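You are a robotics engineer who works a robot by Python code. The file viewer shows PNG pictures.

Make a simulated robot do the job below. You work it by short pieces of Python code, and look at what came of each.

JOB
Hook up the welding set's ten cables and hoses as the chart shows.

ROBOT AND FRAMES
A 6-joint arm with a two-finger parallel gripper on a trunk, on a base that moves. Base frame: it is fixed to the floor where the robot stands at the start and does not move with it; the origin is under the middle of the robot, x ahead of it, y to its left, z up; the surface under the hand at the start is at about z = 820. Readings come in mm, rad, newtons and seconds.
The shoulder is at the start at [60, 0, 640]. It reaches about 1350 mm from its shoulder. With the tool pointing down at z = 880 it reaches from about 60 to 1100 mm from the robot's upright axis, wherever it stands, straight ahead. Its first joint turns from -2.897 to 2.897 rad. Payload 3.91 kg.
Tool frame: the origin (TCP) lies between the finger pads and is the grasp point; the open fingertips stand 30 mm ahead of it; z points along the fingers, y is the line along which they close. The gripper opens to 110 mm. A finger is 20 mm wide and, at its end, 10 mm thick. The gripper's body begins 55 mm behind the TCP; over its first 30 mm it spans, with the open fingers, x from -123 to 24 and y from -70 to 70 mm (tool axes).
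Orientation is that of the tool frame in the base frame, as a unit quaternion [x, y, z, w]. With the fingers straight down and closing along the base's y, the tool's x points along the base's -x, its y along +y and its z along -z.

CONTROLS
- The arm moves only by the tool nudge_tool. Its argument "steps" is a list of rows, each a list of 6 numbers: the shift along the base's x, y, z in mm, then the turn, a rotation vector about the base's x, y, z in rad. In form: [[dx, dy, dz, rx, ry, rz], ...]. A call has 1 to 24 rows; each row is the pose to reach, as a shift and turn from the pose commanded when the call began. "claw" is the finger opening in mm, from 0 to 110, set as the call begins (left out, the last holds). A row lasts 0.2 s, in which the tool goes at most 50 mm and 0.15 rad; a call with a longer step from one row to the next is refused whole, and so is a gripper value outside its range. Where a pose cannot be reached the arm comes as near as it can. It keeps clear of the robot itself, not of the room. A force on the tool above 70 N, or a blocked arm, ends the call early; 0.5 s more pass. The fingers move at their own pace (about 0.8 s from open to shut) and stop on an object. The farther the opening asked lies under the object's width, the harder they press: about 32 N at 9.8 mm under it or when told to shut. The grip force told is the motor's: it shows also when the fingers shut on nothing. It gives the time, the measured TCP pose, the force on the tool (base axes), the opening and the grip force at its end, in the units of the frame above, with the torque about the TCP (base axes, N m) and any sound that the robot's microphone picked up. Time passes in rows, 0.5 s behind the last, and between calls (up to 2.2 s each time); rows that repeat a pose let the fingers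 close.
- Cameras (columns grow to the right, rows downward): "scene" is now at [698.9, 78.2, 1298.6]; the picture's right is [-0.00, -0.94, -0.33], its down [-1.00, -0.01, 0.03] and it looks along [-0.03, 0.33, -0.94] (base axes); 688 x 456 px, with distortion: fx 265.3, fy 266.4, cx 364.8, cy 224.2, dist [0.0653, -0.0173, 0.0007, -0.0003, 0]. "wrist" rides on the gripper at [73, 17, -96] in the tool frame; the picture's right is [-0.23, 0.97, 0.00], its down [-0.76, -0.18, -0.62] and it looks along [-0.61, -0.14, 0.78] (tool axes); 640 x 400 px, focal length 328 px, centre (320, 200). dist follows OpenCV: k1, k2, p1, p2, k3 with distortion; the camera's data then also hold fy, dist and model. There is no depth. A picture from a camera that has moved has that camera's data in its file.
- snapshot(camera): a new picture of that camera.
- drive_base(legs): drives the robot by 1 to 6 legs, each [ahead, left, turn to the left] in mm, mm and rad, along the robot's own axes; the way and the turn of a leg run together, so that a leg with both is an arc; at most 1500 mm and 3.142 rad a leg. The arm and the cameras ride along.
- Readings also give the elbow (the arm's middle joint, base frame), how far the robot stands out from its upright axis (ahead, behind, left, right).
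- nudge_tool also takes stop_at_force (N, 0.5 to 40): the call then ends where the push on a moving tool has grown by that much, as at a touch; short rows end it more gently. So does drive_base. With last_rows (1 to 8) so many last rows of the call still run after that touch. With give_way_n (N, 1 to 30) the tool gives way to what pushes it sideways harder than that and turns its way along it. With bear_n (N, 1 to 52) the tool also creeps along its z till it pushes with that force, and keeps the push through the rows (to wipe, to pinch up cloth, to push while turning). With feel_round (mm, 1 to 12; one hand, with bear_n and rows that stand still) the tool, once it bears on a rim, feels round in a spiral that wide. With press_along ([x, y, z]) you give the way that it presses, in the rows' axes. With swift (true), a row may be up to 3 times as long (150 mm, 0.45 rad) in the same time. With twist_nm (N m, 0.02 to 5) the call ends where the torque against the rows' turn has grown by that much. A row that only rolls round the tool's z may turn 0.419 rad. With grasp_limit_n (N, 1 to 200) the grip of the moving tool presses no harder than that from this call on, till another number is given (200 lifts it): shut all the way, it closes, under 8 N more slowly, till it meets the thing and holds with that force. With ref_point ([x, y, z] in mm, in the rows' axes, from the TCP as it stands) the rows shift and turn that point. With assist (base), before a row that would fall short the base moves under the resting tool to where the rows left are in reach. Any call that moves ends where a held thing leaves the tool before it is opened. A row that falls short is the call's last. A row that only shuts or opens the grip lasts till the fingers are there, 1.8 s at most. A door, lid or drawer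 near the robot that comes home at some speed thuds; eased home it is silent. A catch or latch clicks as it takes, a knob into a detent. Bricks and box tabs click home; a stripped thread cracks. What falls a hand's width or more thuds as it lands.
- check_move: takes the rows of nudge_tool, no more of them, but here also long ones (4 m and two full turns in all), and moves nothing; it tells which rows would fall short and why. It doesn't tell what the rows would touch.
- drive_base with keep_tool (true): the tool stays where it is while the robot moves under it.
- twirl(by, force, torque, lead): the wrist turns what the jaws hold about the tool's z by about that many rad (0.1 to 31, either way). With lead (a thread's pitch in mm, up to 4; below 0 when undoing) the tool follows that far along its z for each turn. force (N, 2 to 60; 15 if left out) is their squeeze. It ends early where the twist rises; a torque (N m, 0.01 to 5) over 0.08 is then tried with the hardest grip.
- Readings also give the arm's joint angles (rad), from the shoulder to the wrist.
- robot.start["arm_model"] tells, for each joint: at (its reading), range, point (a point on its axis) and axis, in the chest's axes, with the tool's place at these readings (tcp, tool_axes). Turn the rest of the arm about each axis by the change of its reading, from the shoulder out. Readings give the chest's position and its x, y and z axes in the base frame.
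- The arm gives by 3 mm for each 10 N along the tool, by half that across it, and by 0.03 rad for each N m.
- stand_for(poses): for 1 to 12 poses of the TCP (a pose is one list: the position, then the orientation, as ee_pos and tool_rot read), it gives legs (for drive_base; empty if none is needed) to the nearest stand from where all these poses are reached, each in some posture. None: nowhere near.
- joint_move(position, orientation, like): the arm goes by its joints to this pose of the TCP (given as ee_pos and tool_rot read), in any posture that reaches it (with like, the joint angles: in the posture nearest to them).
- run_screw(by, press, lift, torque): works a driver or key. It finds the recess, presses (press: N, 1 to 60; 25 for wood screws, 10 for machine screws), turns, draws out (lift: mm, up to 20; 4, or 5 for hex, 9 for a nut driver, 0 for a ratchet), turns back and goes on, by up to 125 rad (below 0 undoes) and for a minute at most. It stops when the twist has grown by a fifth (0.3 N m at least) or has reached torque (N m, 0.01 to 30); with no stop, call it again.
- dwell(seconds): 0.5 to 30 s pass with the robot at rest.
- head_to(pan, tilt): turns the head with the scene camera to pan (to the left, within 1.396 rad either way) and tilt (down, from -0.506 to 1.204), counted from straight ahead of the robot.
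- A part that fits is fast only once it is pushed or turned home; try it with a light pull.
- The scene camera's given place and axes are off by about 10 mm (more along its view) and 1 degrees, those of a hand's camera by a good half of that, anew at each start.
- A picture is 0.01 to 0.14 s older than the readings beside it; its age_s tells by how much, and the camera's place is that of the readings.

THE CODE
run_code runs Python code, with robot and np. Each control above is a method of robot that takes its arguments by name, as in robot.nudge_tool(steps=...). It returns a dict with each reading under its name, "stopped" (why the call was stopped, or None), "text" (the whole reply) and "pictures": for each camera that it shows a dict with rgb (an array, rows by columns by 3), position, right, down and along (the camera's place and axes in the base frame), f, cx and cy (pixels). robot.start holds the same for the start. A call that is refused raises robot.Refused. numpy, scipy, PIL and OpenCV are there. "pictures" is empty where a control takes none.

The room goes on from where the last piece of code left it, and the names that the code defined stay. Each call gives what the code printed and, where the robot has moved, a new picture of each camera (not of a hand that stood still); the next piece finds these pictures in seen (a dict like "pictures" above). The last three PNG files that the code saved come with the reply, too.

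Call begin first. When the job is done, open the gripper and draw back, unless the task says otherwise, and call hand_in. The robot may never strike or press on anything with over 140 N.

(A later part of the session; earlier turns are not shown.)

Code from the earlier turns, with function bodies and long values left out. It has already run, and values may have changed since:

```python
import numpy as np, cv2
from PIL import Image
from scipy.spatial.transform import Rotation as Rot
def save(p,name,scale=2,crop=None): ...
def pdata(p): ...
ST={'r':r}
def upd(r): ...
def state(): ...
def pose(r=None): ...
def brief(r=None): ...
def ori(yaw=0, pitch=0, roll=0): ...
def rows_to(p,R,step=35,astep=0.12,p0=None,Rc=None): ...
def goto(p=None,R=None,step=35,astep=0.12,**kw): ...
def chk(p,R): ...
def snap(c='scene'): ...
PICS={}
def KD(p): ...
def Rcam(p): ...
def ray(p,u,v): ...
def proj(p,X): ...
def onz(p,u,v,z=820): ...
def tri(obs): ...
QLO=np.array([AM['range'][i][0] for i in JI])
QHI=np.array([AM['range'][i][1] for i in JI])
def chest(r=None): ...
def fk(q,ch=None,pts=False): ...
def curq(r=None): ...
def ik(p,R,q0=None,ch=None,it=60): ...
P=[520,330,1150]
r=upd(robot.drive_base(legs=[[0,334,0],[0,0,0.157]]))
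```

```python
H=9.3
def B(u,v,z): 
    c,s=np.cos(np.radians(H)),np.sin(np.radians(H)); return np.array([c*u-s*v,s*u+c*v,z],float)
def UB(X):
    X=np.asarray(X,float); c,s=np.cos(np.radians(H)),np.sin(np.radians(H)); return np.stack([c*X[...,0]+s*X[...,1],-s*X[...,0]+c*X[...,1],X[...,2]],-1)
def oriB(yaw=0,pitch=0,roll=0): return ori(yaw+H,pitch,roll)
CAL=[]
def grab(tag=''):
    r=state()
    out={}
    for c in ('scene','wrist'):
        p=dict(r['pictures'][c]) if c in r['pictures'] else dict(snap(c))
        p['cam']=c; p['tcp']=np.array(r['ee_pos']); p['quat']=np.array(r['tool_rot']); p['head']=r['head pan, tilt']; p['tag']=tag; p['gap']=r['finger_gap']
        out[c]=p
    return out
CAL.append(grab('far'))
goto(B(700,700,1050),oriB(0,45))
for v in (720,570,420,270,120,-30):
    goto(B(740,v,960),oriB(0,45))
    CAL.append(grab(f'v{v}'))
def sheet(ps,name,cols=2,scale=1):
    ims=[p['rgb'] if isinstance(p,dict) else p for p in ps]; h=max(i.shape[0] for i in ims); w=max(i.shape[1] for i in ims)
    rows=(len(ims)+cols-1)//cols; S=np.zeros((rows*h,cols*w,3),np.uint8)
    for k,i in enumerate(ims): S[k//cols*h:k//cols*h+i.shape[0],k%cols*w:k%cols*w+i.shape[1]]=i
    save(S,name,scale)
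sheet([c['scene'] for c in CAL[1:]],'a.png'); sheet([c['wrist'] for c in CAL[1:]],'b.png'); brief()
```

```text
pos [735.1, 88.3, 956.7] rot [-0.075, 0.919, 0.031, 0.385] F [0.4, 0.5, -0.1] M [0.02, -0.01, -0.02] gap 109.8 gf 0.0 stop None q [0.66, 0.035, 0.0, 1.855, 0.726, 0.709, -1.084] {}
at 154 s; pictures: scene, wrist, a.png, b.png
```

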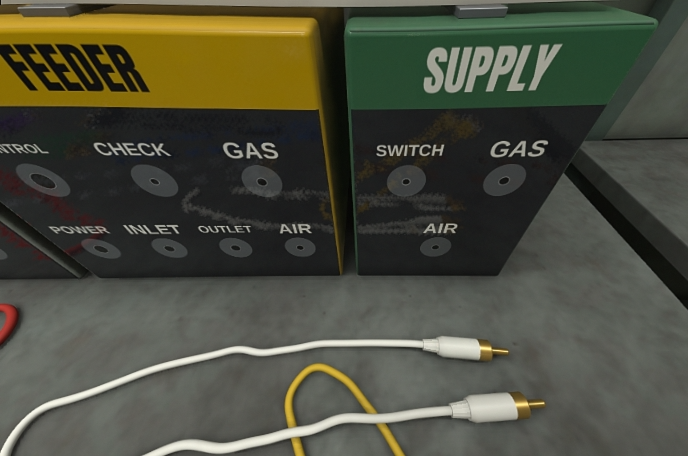

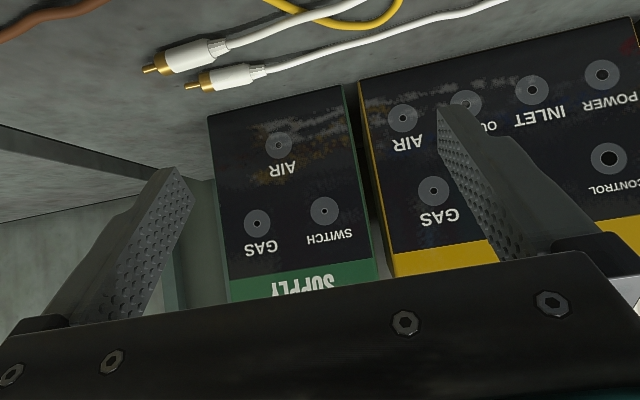

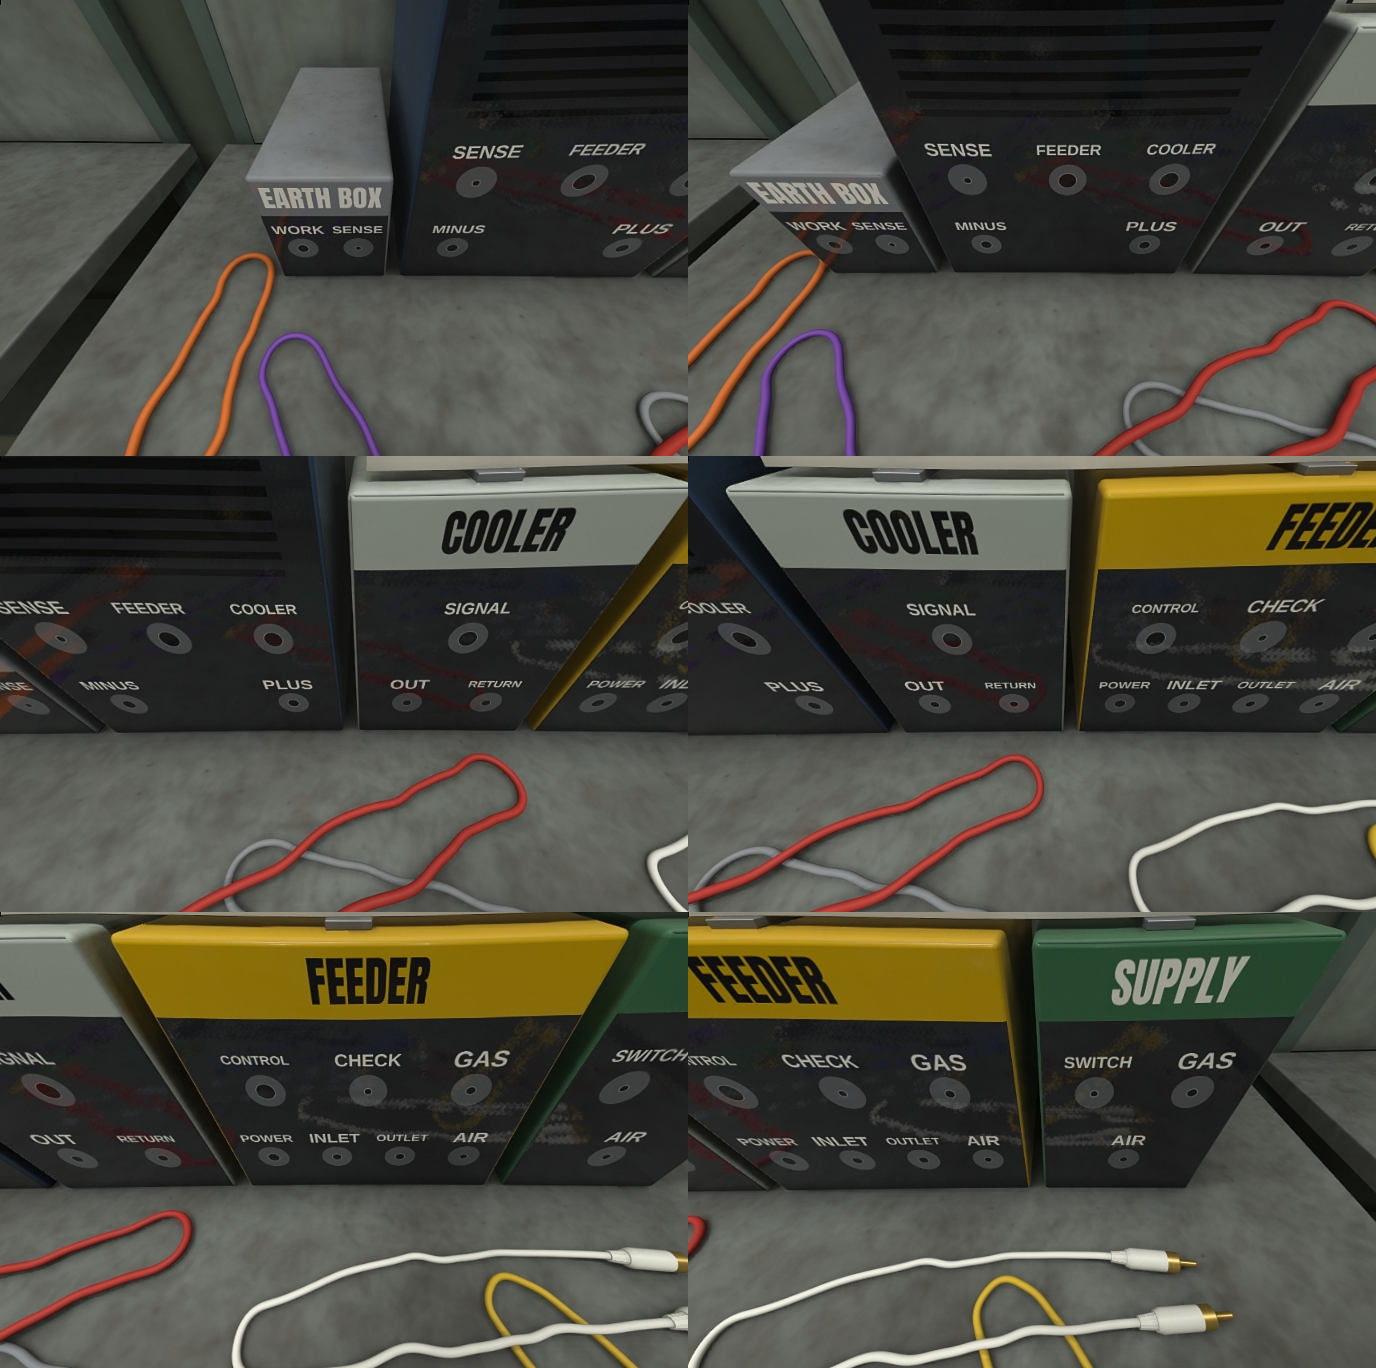

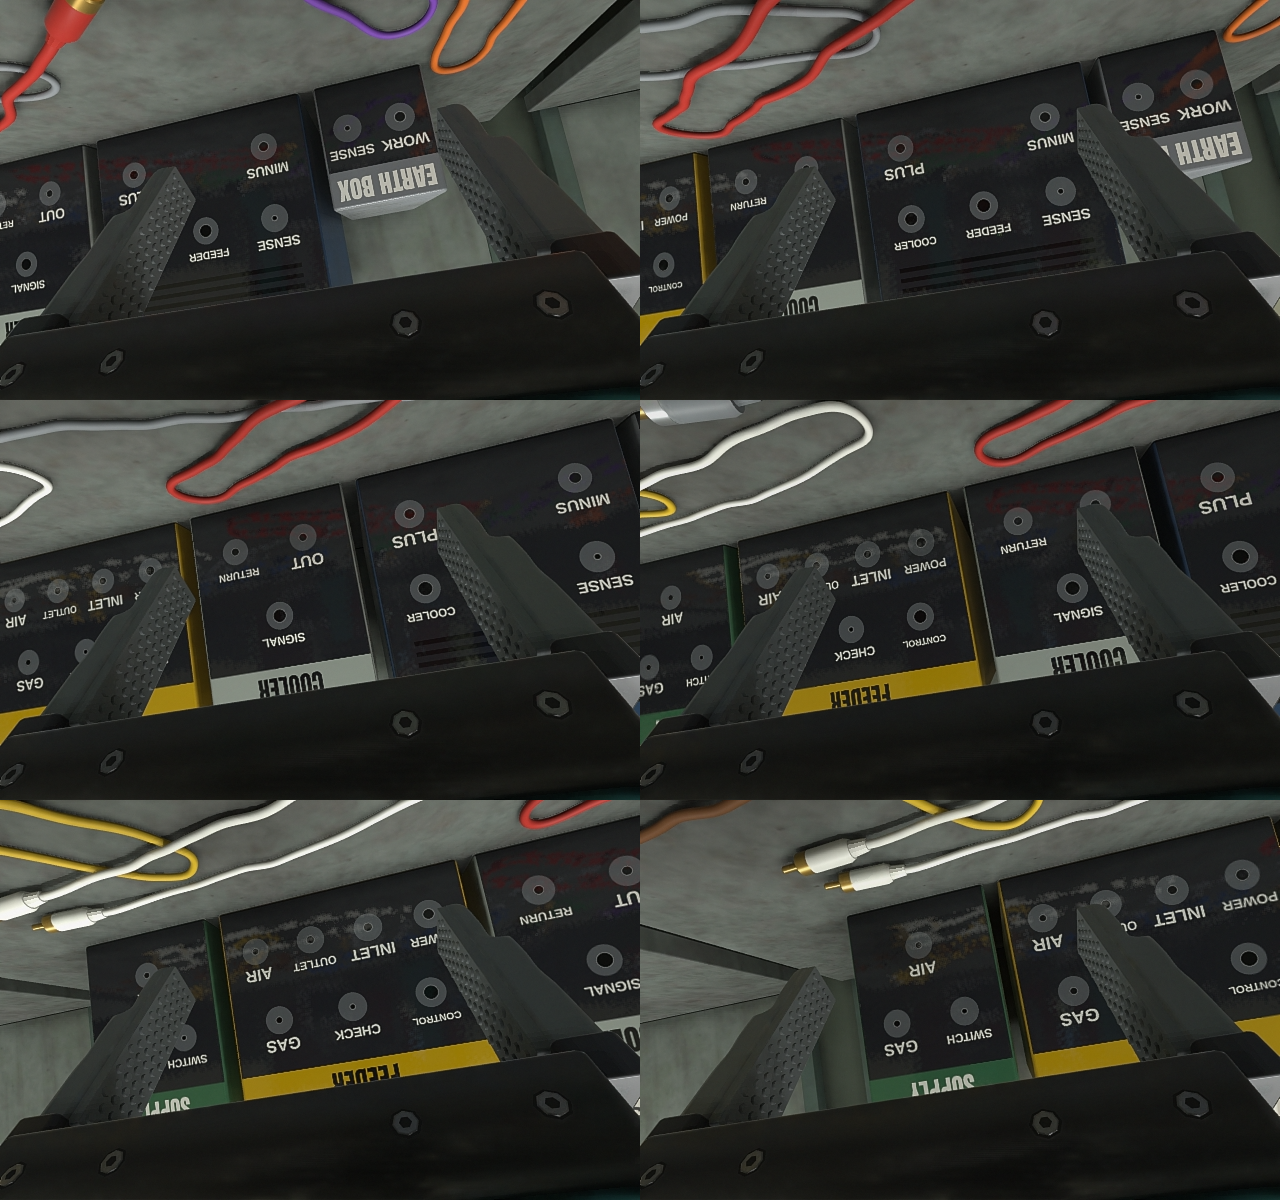

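```python
views=[(720,60,1020,-20,60,0,0.0),(720,120,1020,25,60,0,0.5),(700,200,1030,0,50,60,0.0),(700,260,1030,0,50,-60,0.0),(690,300,1040,0,40,-130,0.0),(700,330,1030,0,50,-60,0.5),(760,420,1000,0,65,0,0.5),(700,480,1030,0,50,70,0.5),(700,500,1040,0,40,130,0.0),(720,560,1030,30,55,50,0.0),(720,640,1000,-25,55,0,0.5),(760,700,1020,20,65,0,0.5),(620,500,1150,0,60,0,0.5),(620,200,1150,0,60,0,0.5)]
for u,v,z,y,pi,ro,ti in views:
    q,e=ik(B(u,v,z),oriB(y,pi,ro))
    if e>1e-3 or (q<QLO).any() or (q>QHI).any(): print('skip',u,v,q); continue
    goto(B(u,v,z),oriB(y,pi,ro))
    if abs(ST['r']['head pan, tilt'][1]-ti)>0.05: upd(robot.head_to(pan=0,tilt=ti))
    CAL.append(grab(f'{u},{v}'))
sheet([c['scene'] for c in CAL[7:]],'a.png',4,0.55); sheet([c['wrist'] for c in CAL[7:]],'b.png',4,0.55); brief()
```

```text
pos [580.5, 297.4, 1150.1] rot [-0.071, 0.863, 0.038, 0.498] F [-0.4, 0.0, -0.7] M [0.04, -0.01, 0.0] gap 109.8 gf 0.1 stop None q [0.396, -0.407, 0.0, 1.967, 0.571, 0.649, -0.681] {}
at 203 s; pictures: scene, wrist, a.png, b.png
```

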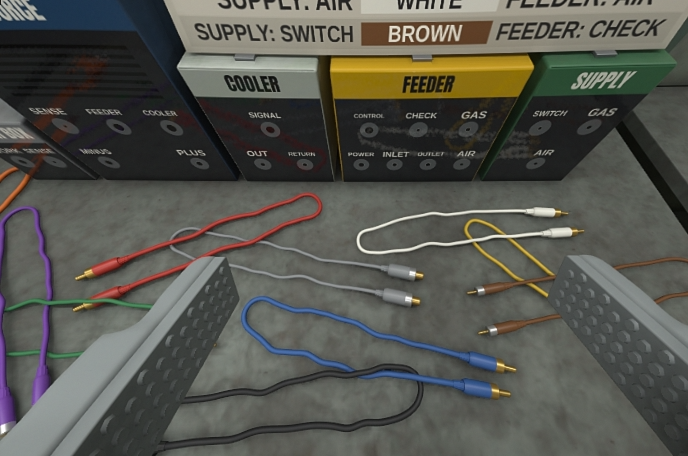

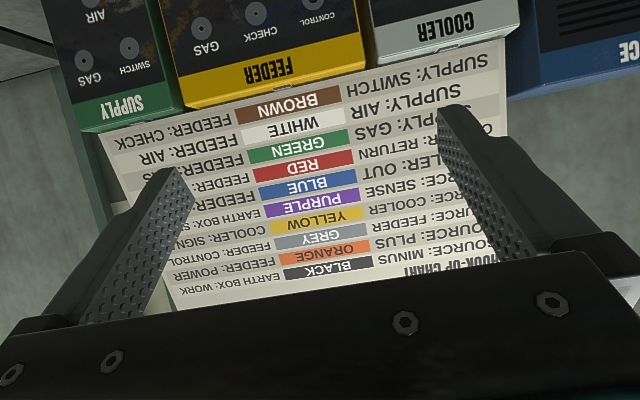

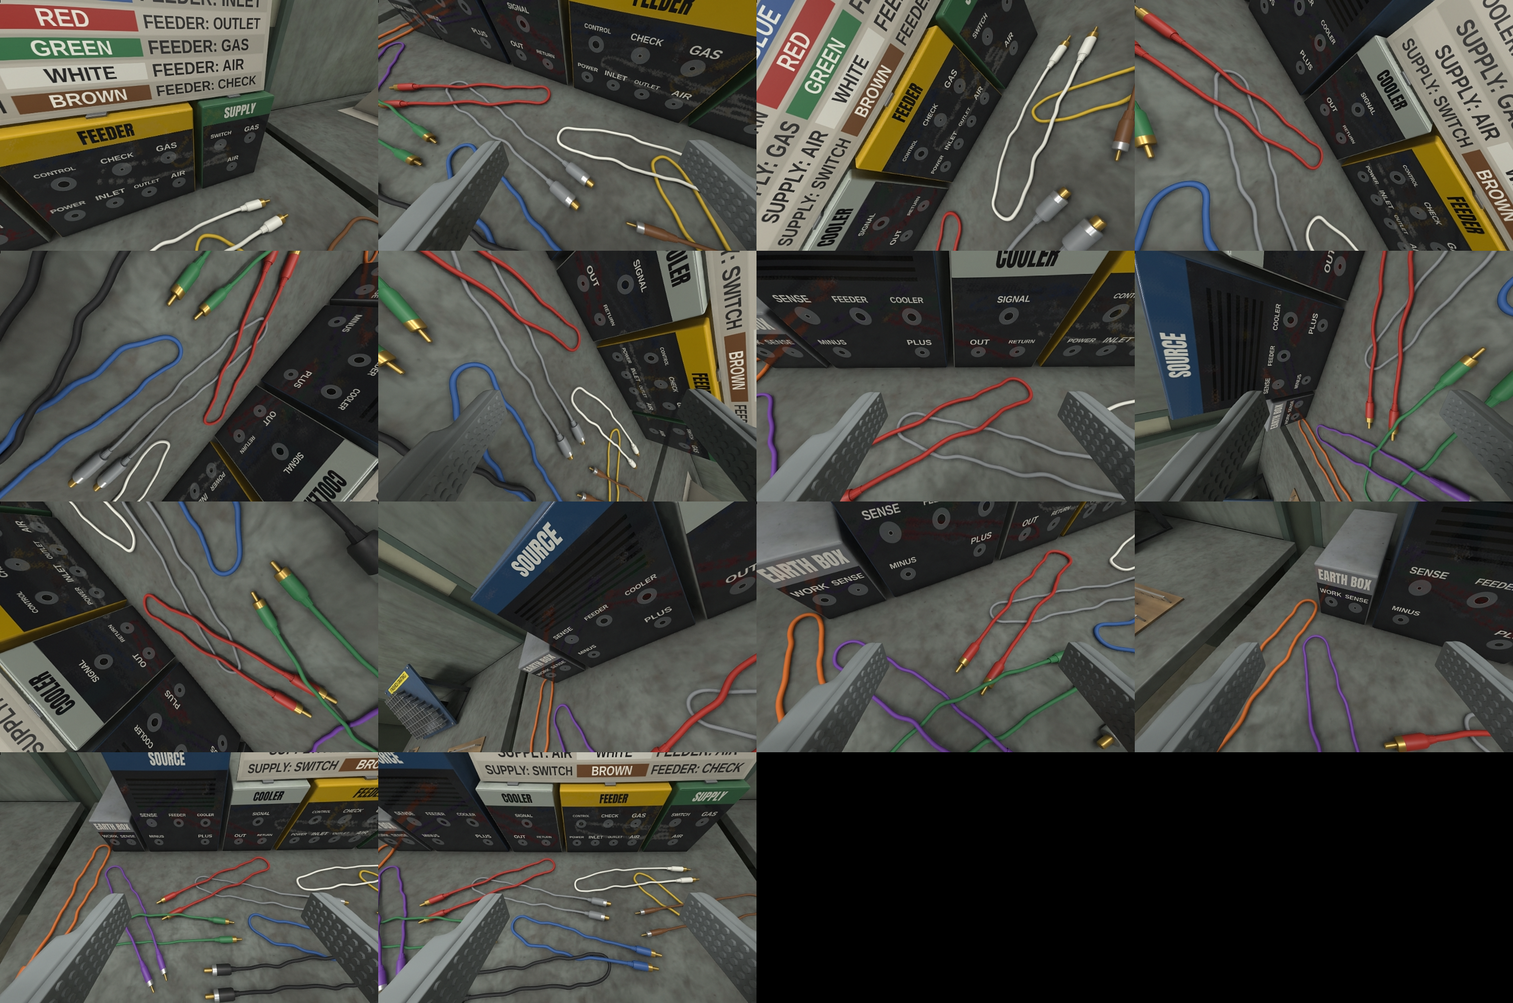

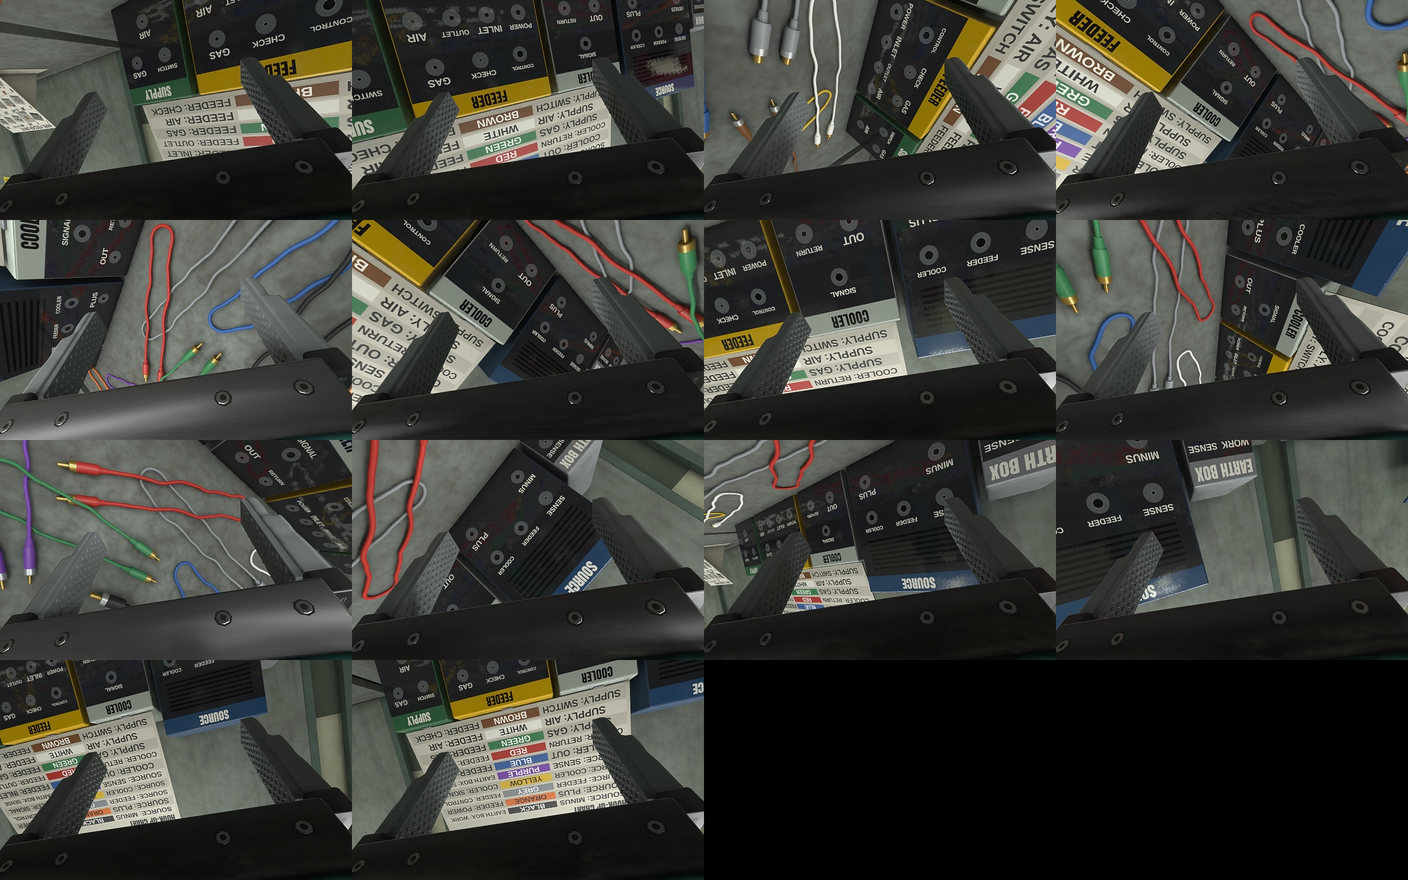

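```python
from scipy.optimize import least_squares
so={1:dict(WORK=(303,248),eSENSE=(358,248),MINUS=(452,248),sSENSE=(476,183),sFEEDER=(583,181),PLUS=(621,248)),
2:dict(WORK=(834,245),eSENSE=(892,245),MINUS=(986,244),PLUS=(1144,245),sSENSE=(967,180),sFEEDER=(1067,180),sCOOLER=(1169,180),OUT=(1265,246)),
3:dict(sSENSE=(60,638),sFEEDER=(169,639),sCOOLER=(273,639),MINUS=(129,704),PLUS=(293,703),SIGNAL=(468,638),OUT=(406,703),RETURN=(485,703),POWER=(597,703)),
4:dict(sCOOLER=(744,639),PLUS=(813,706),SIGNAL=(952,639),OUT=(934,704),RETURN=(1014,704),CONTROL=(1155,639),CHECK=(1262,638),POWER=(1119,704),INLET=(1184,704),OUTLET=(1250,704),fAIR=(1318,704)),
5:dict(SIGNAL=(48,1090),OUT=(77,1159),RETURN=(163,1158),CONTROL=(265,1091),CHECK=(368,1091),fGAS=(471,1090),POWER=(273,1157),INLET=(337,1156),OUTLET=(400,1156),fAIR=(463,1156),SWITCH=(624,1088),sAIR=(606,1157)),
6:dict(CHECK=(842,1093),fGAS=(950,1093),SWITCH=(1094,1093),sGAS=(1192,1093),POWER=(789,1161),INLET=(857,1160),OUTLET=(923,1159),fAIR=(988,1159),sAIR=(1123,1159))}
wo={1:dict(WORK=(399,117),eSENSE=(347,128),MINUS=(263,147),sSENSE=(274,218),sFEEDER=(205,230),OUT=(49,193),SIGNAL=(26,264)),
2:dict(WORK=(1197,84),eSENSE=(1138,97),MINUS=(1044,117),PLUS=(900,148),sSENSE=(1060,191),sFEEDER=(983,205),sCOOLER=(911,218),RETURN=(745,182),POWER=(669,198),CONTROL=(663,265)),
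3:dict(MINUS=(574,477),sSENSE=(597,556),PLUS=(409,514),sCOOLER=(425,588),OUT=(302,537),RETURN=(235,552),SIGNAL=(279,615),INLET=(102,581),fGAS=(28,663)),
4:dict(PLUS=(1217,477),sCOOLER=(1240,556),SIGNAL=(1072,588),RETURN=(1017,521),POWER=(920,542),INLET=(867,554),CONTROL=(920,616),CHECK=(851,629),sAIR=(670,597),SWITCH=(701,657)),
5:dict(RETURN=(538,889),SIGNAL=(604,959),CONTROL=(431,992),CHECK=(352,1006),fGAS=(279,1020),INLET=(367,927),OUTLET=(310,940),fAIR=(255,952)),
6:dict(POWER=(1242,875),INLET=(1172,890),fAIR=(1042,918),fGAS=(1073,991),CONTROL=(1249,958),SWITCH=(964,1011),sGAS=(897,1023),sAIR=(918,945))}
OBS=[]
for k in so:
    for n,(u,v) in so[k].items(): OBS.append((k,'scene',n,u%688,v%456))
    for n,(u,v) in wo[k].items(): OBS.append((k,'wrist',n,u%640,v%400))
NAMES=sorted({o[2] for o in OBS})
CP={'scene':np.zeros(7),'wrist':np.zeros(7)}
def fix(p,cp=None):
    cp=CP[p['cam']] if cp is None else cp
    Rr=Rot.from_matrix(Rcam(p)).as_matrix(); Rn=Rr@Rot.from_rotvec(cp[3:6]).as_matrix()
    q=dict(p); q['position']=np.array(p['position'])+Rr@cp[:3]; q['right'],q['down'],q['along']=Rn.T
    q['f']=p['f']*(1+cp[6]); q['fy']=p.get('fy',p['f'])*(1+cp[6]); return q
SOC={n:tri([(CAL[k][c],u,v) for k,c,m,u,v in OBS if m==n])[0] for n in NAMES}
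def bundle(OBS,fprior=0.002):
    keys=sorted({(o[0],o[1]) for o in OBS}); grp={kk:[o for o in OBS if (o[0],o[1])==kk] for kk in keys}
    def res(x):
        cp={'scene':x[:7],'wrist':x[7:14]}; S=x[14:].reshape(-1,3); out=[]
        for (k,c),os_ in grp.items():
            p=fix(CAL[k][c],cp[c]); out.append((proj(p,S[[NAMES.index(o[2]) for o in os_]])-np.array([o[3:5] for o in os_])).ravel())
        out.append(np.r_[x[:3]/15,x[3:6]/0.03,x[6]/fprior,x[7:10]/10,x[10:13]/0.02,x[13]/fprior])
        return np.concatenate(out)
    x0=np.r_[CP['scene'],CP['wrist'],np.array([SOC[n] for n in NAMES]).ravel()]
    s=least_squares(res,x0,loss='soft_l1',f_scale=0.7,x_scale='jac')
    CP['scene']=s.x[:7]; CP['wrist']=s.x[7:14]
    for i,n in enumerate(NAMES): SOC[n]=s.x[14+3*i:17+3*i]
    print('rms',np.sqrt(np.mean(s.fun[:-14]**2)),len(OBS)); print(CP)
    return s,grp
bundle(OBS)
for n in sorted(NAMES,key=lambda n:-UB(SOC[n])[1]): print(n,UB(SOC[n]))
```

```text
rms 0.40555821230106653 107
{'scene': array([ -1.482,   3.305, -16.358,  -0.015,  -0.004,   0.005,  -0.   ]), 'wrist': array([-0.144, -1.54 ,  4.981, -0.004,  0.   ,  0.009,  0.   ])}
WORK [947.393 779.969 869.098]
eSENSE [947.393 728.014 868.853]
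sSENSE [946.713 639.791 944.258]
MINUS [947.206 639.616 868.949]
sFEEDER [946.722 564.774 944.134]
PLUS [946.38  489.718 869.293]
sCOOLER [946.578 489.687 944.119]
OUT [945.396 381.457 869.125]
SIGNAL [945.514 344.277 944.475]
RETURN [945.251 307.237 869.267]
POWER [944.831 207.763 869.372]
CONTROL [944.24  194.861 944.763]
INLET [944.323 148.373 869.837]
CHECK [944.344 119.65  944.48 ]
OUTLET [944.204  89.554 870.218]
fGAS [943.998  44.48  944.844]
fAIR [944.452  30.53  869.493]
SWITCH [943.88  -60.357 944.673]
sAIR [943.722 -95.265 869.514]
sGAS [ 942.617 -129.928  944.623]
at 203 s; pictures: none, as the robot has not moved
```

```python
def rect(p,C,e1,e2,w,h,res):
    # image of the plane through C spanned by e1 (right), e2 (down); w,h in mm
    nx,ny=int(w/res)|1,int(h/res)|1
    a,b=np.meshgrid((np.arange(nx)-nx//2)*res,(np.arange(ny)-ny//2)*res)
    X=C+a[...,None]*e1+b[...,None]*e2
    Xf=X.reshape(-1,3); uv=proj(p,Xf)
    Xc=(Xf-p['position'])@Rcam(p); bad=(Xc[:,2]<=1)|(np.hypot(Xc[:,0],Xc[:,1])>1.75*Xc[:,2]); uv[bad]=-100
    uv=uv.reshape(ny,nx,2).astype(np.float32)
    im=cv2.remap(p['rgb'],uv[...,0],uv[...,1],cv2.INTER_CUBIC,borderValue=0)
    ok=(uv[...,0]>0)&(uv[...,0]<p['rgb'].shape[1]-1)&(uv[...,1]>0)&(uv[...,1]<p['rgb'].shape[0]-1)
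    return im,ok
EU,EV,EZ=B(1,0,0),B(0,1,0),B(0,0,1)
order=sorted(NAMES,key=lambda n:-UB(SOC[n])[1])
pat=[]
for n in order:
    best=[]
    for k in range(1,7):
        for c in ('scene','wrist'):
            if any(o[:3]==(k,c,n) for o in OBS):
                im,ok=rect(fix(CAL[k][c]),SOC[n],-EV,-EZ,40,40,0.2)
                if ok.all(): best.append(im)
    pat.append(np.median(best,0).astype(np.uint8))
sheet([np.clip(p*2.0,0,255).astype(np.uint8) for p in pat],'a.png',7,1); print(order)
yy,xx=np.mgrid[-100:101,-100:101]*0.2; rr=np.hypot(xx,yy)
for n,p in zip(order,pat):
    g=p.mean(2); prof=np.array([g[(rr>=a)&(rr<a+0.25)].mean() for a in np.arange(0,18,0.25)]); d=np.diff(prof)
    print(n,'hole d',2*(np.argmax(d[:36])+1)*0.25,'ring d',2*(np.argmin(d[36:])+37)*0.25)
```

```text
['WORK', 'eSENSE', 'sSENSE', 'MINUS', 'sFEEDER', 'PLUS', 'sCOOLER', 'OUT', 'SIGNAL', 'RETURN', 'POWER', 'CONTROL', 'INLET', 'CHECK', 'OUTLET', 'fGAS', 'fAIR', 'SWITCH', 'sAIR', 'sGAS']
WORK hole d 9.0 ring d 28.0
eSENSE hole d 4.0 ring d 28.5
sSENSE hole d 4.5 ring d 28.0
MINUS hole d 9.0 ring d 28.5
sFEEDER hole d 12.5 ring d 28.5
PLUS hole d 9.0 ring d 28.5
sCOOLER hole d 12.5 ring d 28.5
OUT hole d 7.0 ring d 28.5
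SIGNAL hole d 12.5 ring d 28.0
RETURN hole d 7.5 ring d 28.5
POWER hole d 9.0 ring d 28.5
CONTROL hole d 12.5 ring d 28.0
INLET hole d 7.0 ring d 28.5
CHECK hole d 4.5 ring d 28.5
OUTLET hole d 7.0 ring d 28.5
fGAS hole d 5.5 ring d 28.0
fAIR hole d 6.0 ring d 27.5
SWITCH hole d 4.5 ring d 28.5
sAIR hole d 6.0 ring d 28.5
sGAS hole d 5.5 ring d 28.5
at 203 s; pictures: a.png
```

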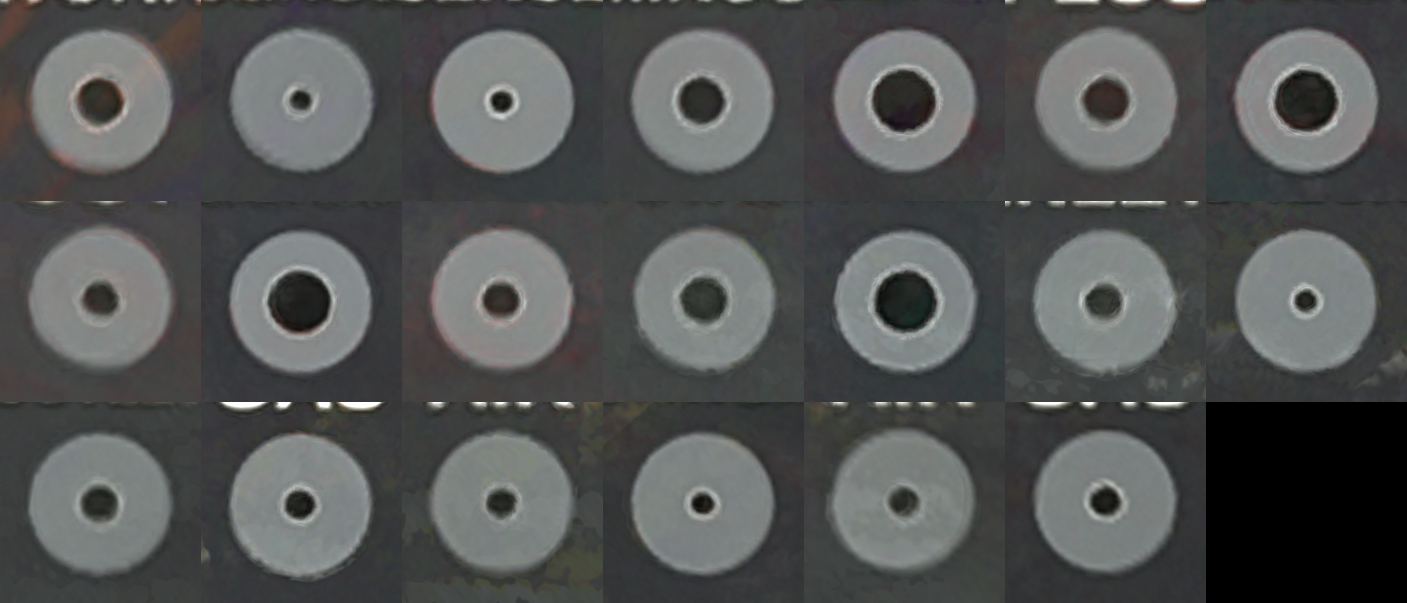

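```python
HOLE=dict(WORK=9,MINUS=9,PLUS=9,POWER=9,eSENSE=4.4,sSENSE=4.4,CHECK=4.4,SWITCH=4.4,sFEEDER=12.5,sCOOLER=12.5,SIGNAL=12.5,CONTROL=12.5,OUT=7,RETURN=7,INLET=7,OUTLET=7,fGAS=5.7,sGAS=5.7,fAIR=5.7,sAIR=5.7)
def ringT(n,res=0.25):
    m=int(17/res); yy,xx=np.mgrid[-m:m+1,-m:m+1]*res; rr=np.hypot(xx,yy)
    T=np.where(rr<14.2,75.,30.); T[rr<HOLE[n]/2]=18; return cv2.GaussianBlur(T.astype(np.float32),(0,0),0.4/res),(rr<16.8).astype(np.float32)
def findring(p,n,srch=8,res=0.25,C=None):
    C=SOC[n] if C is None else C
    im,ok=rect(p,C,-EV,-EZ,34+2*srch,34+2*srch,res)
    T,M=ringT(n,res); g=im.astype(np.float32).mean(2)
    c=cv2.matchTemplate(g,T,cv2.TM_CCOEFF_NORMED,mask=M); c[~np.isfinite(c)]=-1
    j,i=np.unravel_index(np.argmax(c),c.shape)
    if not(0<i<c.shape[1]-1 and 0<j<c.shape[0]-1): return None,0
    if not ok[j:j+T.shape[0],i:i+T.shape[1]][M>0].all(): return None,0
    di=0.5*(c[j,i-1]-c[j,i+1])/(c[j,i-1]-2*c[j,i]+c[j,i+1]); dj=0.5*(c[j-1,i]-c[j+1,i])/(c[j-1,i]-2*c[j,i]+c[j+1,i])
    a=(i+di-(c.shape[1]-1)/2)*res; b=(j+dj-(c.shape[0]-1)/2)*res
    return C-a*EV-b*EZ,float(c[j,i])
for it,sr in enumerate((10,5)):
    O2=[]
    for k,cc in enumerate(CAL):
        for c in cc:
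            p=fix(cc[c])
            for n in NAMES:
                Xc=(SOC[n]-p['position'])@Rcam(p)
                if Xc[2]<30 or np.hypot(*Xc[:2])>1.6*Xc[2] or np.linalg.norm(Xc)>520: continue
                X,sc=findring(p,n,sr)
                if X is not None and sc>0.9: O2.append((k,c,n,*proj(p,X)[0]))
    s,grp=bundle(O2)
for n in order: print(n,UB(SOC[n]),sum(o[2]==n for o in O2))
for (k,c),os_ in grp.items():
    p=fix(CAL[k][c]); e=proj(p,np.array([SOC[o[2]] for o in os_]))-np.array([o[3:5] for o in os_])
    print(k,c,len(os_),e.mean(0),e.std(0))
```

```text
rms 0.6002853875047237 253
{'scene': array([ -9.368,   3.564, -18.218,  -0.02 ,  -0.005,   0.006,  -0.   ]), 'wrist': array([ 7.077, -3.404,  2.063, -0.006,  0.001,  0.009,  0.001])}
rms 0.676460334791824 290
{'scene': array([ -9.687,   3.768, -17.991,  -0.02 ,  -0.005,   0.006,  -0.001]), 'wrist': array([ 7.298, -4.41 ,  1.945, -0.009,  0.001,  0.009,  0.001])}
WORK [945.661 788.158 869.023] 8
eSENSE [945.351 736.075 869.203] 10
sSENSE [945.059 647.948 944.183] 14
MINUS [944.835 647.885 869.416] 15
sFEEDER [944.689 572.881 944.254] 19
PLUS [944.259 497.753 869.375] 22
sCOOLER [944.514 497.88  944.237] 20
OUT [943.785 389.937 869.274] 23
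SIGNAL [943.784 352.875 944.322] 25
RETURN [943.535 315.819 869.262] 21
POWER [942.878 216.056 869.656] 18
CONTROL [942.815 202.961 944.442] 21
INLET [942.472 157.04  869.455] 13
CHECK [942.457 127.981 944.285] 16
OUTLET [941.905  98.079 869.814] 8
fGAS [942.076  53.054 944.522] 13
fAIR [941.705  39.031 869.678] 6
SWITCH [941.647 -51.961 944.504] 8
sAIR [941.016 -86.633 869.925] 6
sGAS [ 940.733 -121.746  944.721] 4
1 scene 6 [-0.131 -0.093] [0.123 0.082]
1 wrist 8 [-0.019  0.288] [0.411 0.128]
2 scene 8 [ 0.106 -0.064] [0.184 0.081]
2 wrist 10 [-0.081 -0.102] [0.211 0.136]
3 scene 10 [ 0.092 -0.12 ] [0.135 0.145]
3 wrist 9 [0.145 0.092] [0.191 0.089]
4 scene 11 [ 0.045 -0.077] [0.14  0.089]
4 wrist 8 [ 0.231 -0.924] [1.292 0.423]
5 scene 12 [ 0.114 -0.11 ] [0.117 0.095]
5 wrist 6 [ 0.332 -0.597] [0.149 0.135]
6 scene 10 [-0.12   0.069] [0.146 0.125]
6 wrist 7 [ 0.227 -0.017] [0.22  0.142]
7 scene 8 [ 0.258 -0.302] [0.133 0.133]
7 wrist 5 [0.746 0.204] [0.236 0.291]
8 scene 10 [ 0.077 -0.01 ] [0.057 0.141]
8 wrist 6 [-0.363 -2.482] [0.237 0.271]
9 scene 11 [-0.356 -0.068] [0.163 0.22 ]
9 wrist 5 [-1.408  0.36 ] [0.185 0.222]
10 scene 9 [0.478 0.194] [0.167 0.198]
10 wrist 8 [1.527 0.03 ] [0.233 0.322]
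11 scene 8 [0.002 0.741] [0.195 0.198]
11 wrist 5 [0.714 1.404] [0.204 0.637]
12 scene 7 [0.465 0.398] [0.177 0.082]
12 wrist 6 [-0.215  1.161] [0.187 0.294]
13 scene 12 [ 0.077 -0.025] [0.109 0.126]
13 wrist 6 [1.024 0.294] [0.224 0.112]
14 scene 8 [-0.39   0.099] [0.215 0.062]
14 wrist 6 [-1.481  0.298] [0.312 0.371]
15 scene 7 [-0.689  0.58 ] [0.328 0.181]
15 wrist 5 [-2.425  2.635] [0.439 0.473]
16 scene 7 [-0.327 -0.177] [0.204 0.039]
16 wrist 5 [-1.325 -0.816] [0.086 0.106]
17 scene 8 [-0.177 -0.109] [0.189 0.166]
17 wrist 6 [-0.131 -0.547] [0.132 0.13 ]
18 scene 5 [-0.037  0.043] [0.067 0.038]
18 wrist 2 [-0.453  0.199] [0.14  0.104]
19 scene 7 [ 0.078 -0.112] [0.051 0.055]
19 wrist 1 [-0.929 -1.53 ] [0. 0.]
20 scene 11 [ 0.119 -0.116] [0.044 0.075]
20 wrist 1 [-1.262 -1.225] [0. 0.]
at 203 s; pictures: none, as the robot has not moved
```

```python
print(s.status,s.nfev,s.message)
for k,cc in enumerate(CAL):
    p=cc['wrist']; Rt=Rot.from_quat(p['quat'])
    w=Rt.inv().apply(p['position']-p['tcp']); rw=(Rt.inv()*Rot.from_matrix(Rcam(p))).as_rotvec()
    ps=cc['scene']; w2=Rt.inv().apply(ps['position']-ps['tcp']); rs=(Rt.inv()*Rot.from_matrix(Rcam(ps))).as_rotvec()
    print(k,w,rw,p['age_s'],'|',w2,rs,ps['head'],ps['age_s'])
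```

```text
3 6 `xtol` termination condition is satisfied.
0 [ 72.286  17.229 -94.532] [-0.48  -0.605  1.723] 0.036 | [-110.295   -0.25   -24.817] [ 0.002  0.001 -1.571] [0.0, 0.002] 0.038
1 [ 74.761  17.406 -95.867] [-0.478 -0.603  1.725] 0.041 | [-108.539   -0.035  -24.751] [ 0.     0.001 -1.57 ] [0.0, 0.002] 0.044
2 [ 72.007  18.095 -96.465] [-0.475 -0.604  1.723] 0.026 | [-110.785    0.974  -25.531] [ 0.     0.004 -1.571] [0.0, 0.002] 0.029
3 [ 72.28   15.733 -95.189] [-0.479 -0.603  1.724] 0.045 | [-110.706   -0.609  -24.72 ] [-0.     0.002 -1.571] [0.0, 0.002] 0.048
4 [ 71.57   14.927 -95.708] [-0.48  -0.603  1.723] 0.047 | [-109.57    -0.575  -26.419] [ 0.002  0.001 -1.571] [0.0, 0.002] 0.049
5 [ 74.575  14.832 -96.3  ] [-0.479 -0.605  1.722] 0.049 | [-107.85    -1.385  -25.593] [ 0.002  0.002 -1.571] [0.0, 0.002] 0.051
6 [ 72.495  16.396 -95.92 ] [-0.475 -0.603  1.724] 0.051 | [-109.963   -0.428  -24.559] [ 0.     0.003 -1.57 ] [0.0, 0.002] 0.053
7 [ 74.016  15.911 -94.789] [-0.478 -0.603  1.722] 0.052 | [-109.27    -0.004  -23.773] [-0.001  0.001 -1.571] [0.0, 0.002] 0.055
8 [ 71.116  16.373 -95.666] [-0.48  -0.604  1.723] 0.022 | [-56.929  -0.425 -25.201] [-0.391  0.392 -1.535] [0.0, 0.499] 0.025
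9 [ 73.109  18.015 -95.239] [-0.478 -0.604  1.721] 0.027 | [-109.776    0.919  -25.199] [ 0.001  0.002 -1.573] [0.0, 0.0] 0.029
10 [ 73.57   15.874 -95.826] [-0.477 -0.605  1.724] 0.031 | [-109.616   -0.22   -25.108] [ 0.001  0.003 -1.57 ] [0.0, 0.0] 0.034
11 [ 73.062  17.056 -96.361] [-0.477 -0.602  1.723] 0.034 | [-109.818   -0.596  -24.967] [-0.001  0.002 -1.57 ] [0.0, 0.0] 0.037
12 [ 73.967  16.898 -95.153] [-0.481 -0.602  1.725] 0.039 | [-55.853  -0.599 -26.517] [-0.39   0.391 -1.536] [0.0, 0.499] 0.041
13 [ 74.147  16.076 -96.211] [-0.478 -0.604  1.724] 0.042 | [-55.519   0.102 -26.227] [-0.39   0.391 -1.535] [0.0, 0.499] 0.044
14 [ 73.07   17.96  -95.024] [-0.48  -0.601  1.722] 0.044 | [-56.495   1.267 -24.793] [-0.391  0.392 -1.537] [0.0, 0.499] 0.047
15 [ 73.789  17.323 -94.161] [-0.478 -0.601  1.721] 0.048 | [-109.041    0.372  -23.538] [-0.001  0.003 -1.572] [0.0, 0.002] 0.051
16 [ 71.693  17.67  -96.611] [-0.478 -0.599  1.724] 0.052 | [-110.207    0.811  -24.658] [-0.002  0.003 -1.571] [0.0, 0.002] 0.054
17 [ 72.116  16.825 -94.923] [-0.478 -0.604  1.726] 0.039 | [-56.631  -0.046 -25.312] [-0.391  0.391 -1.534] [0.0, 0.501] 0.042
18 [ 73.275  17.156 -96.599] [-0.477 -0.602  1.724] 0.025 | [-55.619   0.093 -26.721] [-0.392  0.393 -1.534] [0.0, 0.501] 0.027
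19 [ 73.914  16.588 -96.246] [-0.478 -0.603  1.722] 0.028 | [-55.442  -0.676 -25.764] [-0.392  0.394 -1.535] [0.0, 0.501] 0.03
20 [ 72.358  16.685 -96.294] [-0.48  -0.601  1.725] 0.03 | [-56.511  -0.1   -26.33 ] [-0.393  0.393 -1.535] [0.0, 0.501] 0.033
at 203 s; pictures: none, as the robot has not moved
```

```python
def bundle1(c,OBS,mode='cam',usetcp=False):
    ob=[o for o in OBS if o[1]==c]; names=[n for n in NAMES if sum(o[2]==n for o in ob)>=2]; ob=[o for o in ob if o[2] in names]
    ks=sorted({o[0] for o in ob}); grp={k:[o for o in ob if o[0]==k] for k in ks}
    def cam(k,x):
        p=dict(CAL[k][c])
        q=fix(p,x[:7])
        if mode=='both': q['position']=q['position']
        q['cx']=p['cx']+x[7]; q['cy']=p['cy']+x[8]
        D=np.array(p.get('dist',np.zeros(5)),float).copy(); D[0]+=x[9]; q['dist']=D
        return q
    def res(x):
        S=x[10:].reshape(-1,3); out=[]
        for k,os_ in grp.items():
            out.append((proj(cam(k,x),S[[names.index(o[2]) for o in os_]])-np.array([o[3:5] for o in os_])).ravel())
        w=1e-3 if mode=='free' else 1
        out.append(np.r_[x[:3]/50,x[3:6]/0.1,x[6]/0.0001*w,x[7:9]/0.01*w,x[9]/1e-4*w]*0.3)
        return np.concatenate(out)
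    x0=np.r_[CP[c],0,0,0,np.array([SOC[n] for n in names]).ravel()]
    s=least_squares(res,x0,method='lm')
    S=s.x[10:].reshape(-1,3)
    print(c,mode,'rms',np.sqrt(np.mean(s.fun[:-10]**2)),s.x[:10],'mean shift',UB(S-np.array([SOC[n] for n in names])).mean(0))
    i=0;L=[]
    for k,os_ in grp.items():
        e=s.fun[i:i+2*len(os_)].reshape(-1,2); i+=2*len(os_); L.append(f'{k}:{e.mean(0).round(1)}')
    print(' '.join(L))
    return dict(zip(names,S)),s.x[:10]
for c in ('scene','wrist'):
    for m in ('cam','free'): bundle1(c,O2,m)
```

```text
scene cam rms 0.07963301089954386 [ -9.608   4.65  -17.761  -0.019  -0.005   0.006   0.     -0.003  -0.001  -0.   ] mean shift [-0.074  0.079 -0.741]
1:[-0. -0.] 2:[ 0. -0.] 3:[-0.1 -0. ] 4:[-0.1 -0. ] 5:[-0.  -0.1] 6:[-0.1  0. ] 7:[ 0.1 -0. ] 8:[0. 0.] 9:[0.1 0. ] 10:[0. 0.] 11:[0. 0.] 12:[0.1 0. ] 13:[0. 0.] 14:[ 0.1 -0. ] 15:[-0.  0.] 16:[ 0. -0.] 17:[-0.1 -0.1] 18:[-0.  0.] 19:[0.1 0.1] 20:[0.2 0. ]
scene free rms 0.04504413219160007 [ -9.937   4.5   -17.661  -0.018  -0.006   0.006  -0.     -0.415  -0.377  -0.   ] mean shift [-0.112  0.127 -0.736]
1:[0. 0.] 2:[0. 0.] 3:[-0. -0.] 4:[-0.1  0. ] 5:[ 0.  -0.1] 6:[-0.  0.] 7:[ 0. -0.] 8:[-0.  0.] 9:[0.  0.1] 10:[0. 0.] 11:[0. 0.] 12:[ 0. -0.] 13:[0. 0.] 14:[ 0. -0.] 15:[-0. -0.] 16:[-0. -0.] 17:[-0. -0.] 18:[-0.  0.] 19:[-0.  0.] 20:[ 0. -0.]
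wrist cam rms 0.6082394927225591 [ 7.391 -0.959  2.541 -0.003  0.     0.009  0.     0.002 -0.     0.   ] mean shift [ 0.918 -0.811  1.447]
1:[0.2 0.4] 2:[-0.1  0.1] 3:[-0.   0.3] 4:[ 0.1 -0.8] 5:[ 0.1 -0.4] 6:[-0.   0.2] 7:[0.6 0.7] 8:[-0.4 -1.7] 9:[0.1 0.5] 10:[ 0.4 -0.3] 11:[-0.4 -0.6] 12:[-1.4  0.7] 13:[0.9 0.6] 14:[-0.   0.3] 15:[-0.2  0.9] 16:[-0.2 -0.6] 17:[ 0.2 -0.1] 18:[ 0. -0.] 19:[-0.5 -0.3] 20:[-0.6  0.1]
wrist free rms 0.5994506644405033 [ 8.533 -1.21   2.672 -0.004  0.001  0.009 -0.002  1.187 -0.071  0.002] mean shift [ 0.915 -0.72   1.443]
1:[0.2 0.4] 2:[-0.1  0.1] 3:[-0.1  0.3] 4:[ 0.1 -0.8] 5:[ 0.1 -0.4] 6:[-0.   0.2] 7:[0.6 0.7] 8:[-0.4 -1.7] 9:[0.1 0.4] 10:[ 0.5 -0.2] 11:[-0.4 -0.6] 12:[-1.3  0.8] 13:[0.7 0.6] 14:[0.1 0.3] 15:[-0.2  0.9] 16:[-0.1 -0.6] 17:[ 0.3 -0.1] 18:[-0.2  0. ] 19:[-0.3 -0.5] 20:[-0.4  0. ]
at 203 s; pictures: none, as the robot has not moved
```

```python
Sn,xs=bundle1('scene',O2,'free')
XS=xs.copy()
def fix(p,cp=None):
    x=XS if p['cam']=='scene' else XW
    Rr=Rot.from_matrix(Rcam(p)).as_matrix(); Rn=Rr@Rot.from_rotvec(x[3:6]).as_matrix()
    if cp is not None:
        x=np.r_[cp,0,0,0]; Rn=Rr@Rot.from_rotvec(x[3:6]).as_matrix()
    q=dict(p); q['position']=np.array(p['position'])+Rr@x[:3]; q['right'],q['down'],q['along']=Rn.T
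    q['f']=p['f']*(1+x[6]); q['fy']=p.get('fy',p['f'])*(1+x[6]); q['cx']=p['cx']+x[7]; q['cy']=p['cy']+x[8]; return q
XW=np.array([7.4,-1,2.5,-0.003,0,0.009,0,-0.4,-0.4,0])
SOC.update(Sn)
A=np.array([SOC[n] for n in order]); k=np.polyfit(A[:,1],A[:,0],1); H=float(np.degrees(np.arctan(-k[0]))); print('H',H)
EU,EV,EZ=B(1,0,0),B(0,1,0),B(0,0,1)
for n in order: print(n,UB(SOC[n]))
UP=UB(A)[:,0].mean()
# panel view
ims=[rect(fix(CAL[k]['scene']),B(UP,v,840),-EV,-EZ,300,100,0.25)[0] for k,v in ((2,600),(5,120))]
for im in ims:
    for z in range(800,880,10):
        y=int((840-z)/0.25+im.shape[0]//2); cv2.line(im,(0,y),(30,y),(255,255,0),1); cv2.putText(im,str(z),(32,y+4),0,0.4,(255,255,0))
sheet(ims,'a.png',1,1)
for im in ims: print([ (840-(np.argmax(np.diff(im[220:340,x-20:x+20].mean((1,2))))+220.5-im.shape[0]//2)*0.25) for x in (400,600,800)])
```

```text
scene free rms 0.04504413219160007 [ -9.937   4.5   -17.661  -0.018  -0.006   0.006  -0.     -0.415  -0.377  -0.   ] mean shift [-0.112  0.127 -0.736]
1:[0. 0.] 2:[0. 0.] 3:[-0. -0.] 4:[-0.1  0. ] 5:[ 0.  -0.1] 6:[-0.  0.] 7:[ 0. -0.] 8:[-0.  0.] 9:[0.  0.1] 10:[0. 0.] 11:[0. 0.] 12:[ 0. -0.] 13:[0. 0.] 14:[ 0. -0.] 15:[-0. -0.] 16:[-0. -0.] 17:[-0. -0.] 18:[-0.  0.] 19:[-0.  0.] 20:[ 0. -0.]
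H 9.0475561022766
WORK [941.67  792.162 868.825]
eSENSE [941.729 740.169 868.856]
sSENSE [941.843 652.24  943.66 ]
MINUS [941.818 652.237 868.677]
sFEEDER [941.8   577.275 943.648]
PLUS [941.842 502.229 868.683]
sCOOLER [941.877 502.297 943.601]
OUT [941.881 394.251 868.627]
SIGNAL [941.793 357.284 943.641]
RETURN [941.831 320.246 868.672]
POWER [941.8   220.335 868.676]
CONTROL [941.774 207.308 943.693]
INLET [941.798 161.268 868.659]
CHECK [941.85  132.306 943.628]
OUTLET [941.736 102.349 868.773]
fGAS [941.844  57.297 943.582]
fAIR [941.697  43.298 868.826]
SWITCH [941.828 -47.676 943.67 ]
sAIR [941.823 -82.652 868.685]
sGAS [ 941.711 -117.555  943.75 ]
[np.float64(821.875), np.float64(821.875), np.float64(822.125)]
[np.float64(822.375), np.float64(822.125), np.float64(821.875)]
at 203 s; pictures: a.png
```

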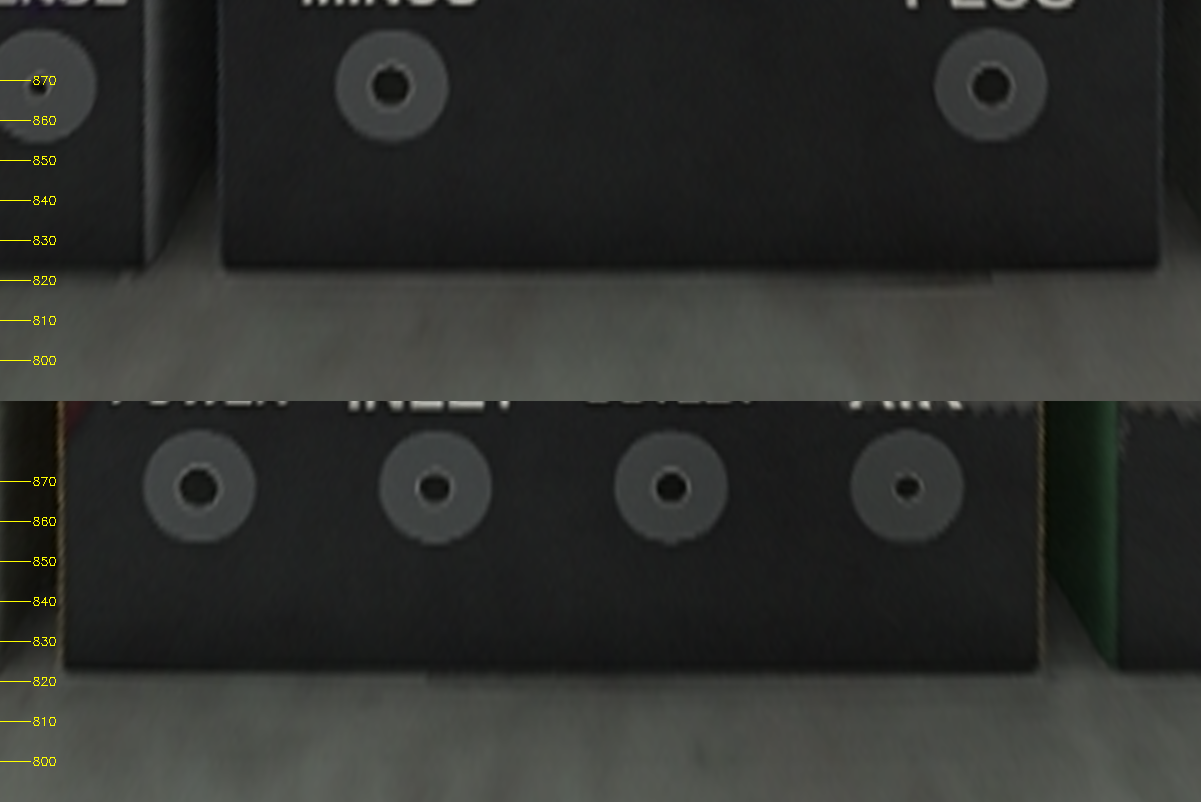

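```python
ZT=821.3
def head(pan,tilt):
    h=ST['r']['head pan, tilt']
    if abs(h[0]-pan)>0.02 or abs(h[1]-tilt)>0.02: upd(robot.head_to(pan=pan,tilt=tilt))
def topview(p,u0,u1,v0,v1,res=1.0,z=None,grid=50):
    z=ZT+6 if z is None else z
    uc,vc=(u0+u1)/2,(v0+v1)/2
    im,ok=rect(fix(p) if 'fixed' not in p else p,B(uc,vc,z),-EV,-EU,v1-v0,u1-u0,res)
    im=im.copy()
    if grid: addgrid(im,uc,vc,res,grid)
    return im,ok
def addgrid(im,uc,vc,res,grid):
    h,w=im.shape[:2]
    for u in np.arange(np.ceil((uc-h/2*res)/grid)*grid,uc+h/2*res,grid):
        y=int(round(h//2-(u-uc)/res)); cv2.line(im,(0,y),(12,y),(255,255,0),1); cv2.putText(im,str(int(u)),(14,y+4),0,0.4,(255,255,0))
        for v in np.arange(np.ceil((vc-w/2*res)/grid)*grid,vc+w/2*res,grid):
            x=int(round(w//2-(v-vc)/res)); cv2.circle(im,(x,y),1,(0,255,255),-1)
    for v in np.arange(np.ceil((vc-w/2*res)/grid)*grid,vc+w/2*res,grid):
        x=int(round(w//2-(v-vc)/res)); cv2.line(im,(x,h-1),(x,h-12),(255,255,0),1); cv2.putText(im,str(int(v)),(x-12,h-16),0,0.4,(255,255,0))
def mosaic(ps,u0=440,u1=960,v0=-350,v1=950,res=0.85,name='map.png'):
    uc,vc=(u0+u1)/2,(v0+v1)/2; best=None
    for p in ps:
        im,ok=topview(p,u0,u1,v0,v1,res,grid=0); h,w=ok.shape
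        c=UB(fix(p)['position']); uu=uc-(np.arange(h)-h//2)*res; vv=vc-(np.arange(w)-w//2)*res
        d=np.hypot(uu[:,None]-c[0],vv[None,:]-c[1]); d[~ok]=1e9
        if best is None: best=d; out=im
        else: m=d<best; out[m]=im[m]; best=np.minimum(best,d)
    addgrid(out,uc,vc,res,50); Image.fromarray(out).save(name); return out
def survey(vs=(-170,70,310,550,790),z=1110,u=590):
    head(0,0); ps=[]
    if UB(pose()[0])[1]>300: vs=vs[::-1]
    for v in vs:
        goto(B(u,v,z),oriB(0,0)); ps.append(grab('top')['scene'])
    return ps
TOP=survey(); mosaic(TOP); brief()
```

```text
pos [457.5, 872.9, 1108.0] rot [-0.079, 0.997, 0.0, -0.001] F [0.5, -0.2, 0.2] M [0.0, 0.01, -0.01] gap 109.8 gf 0.0 stop None q [-0.752, 0.113, 0.0, 1.372, 0.002, 1.656, 0.761] {}
at 220 s; pictures: scene, wrist, map.png
```

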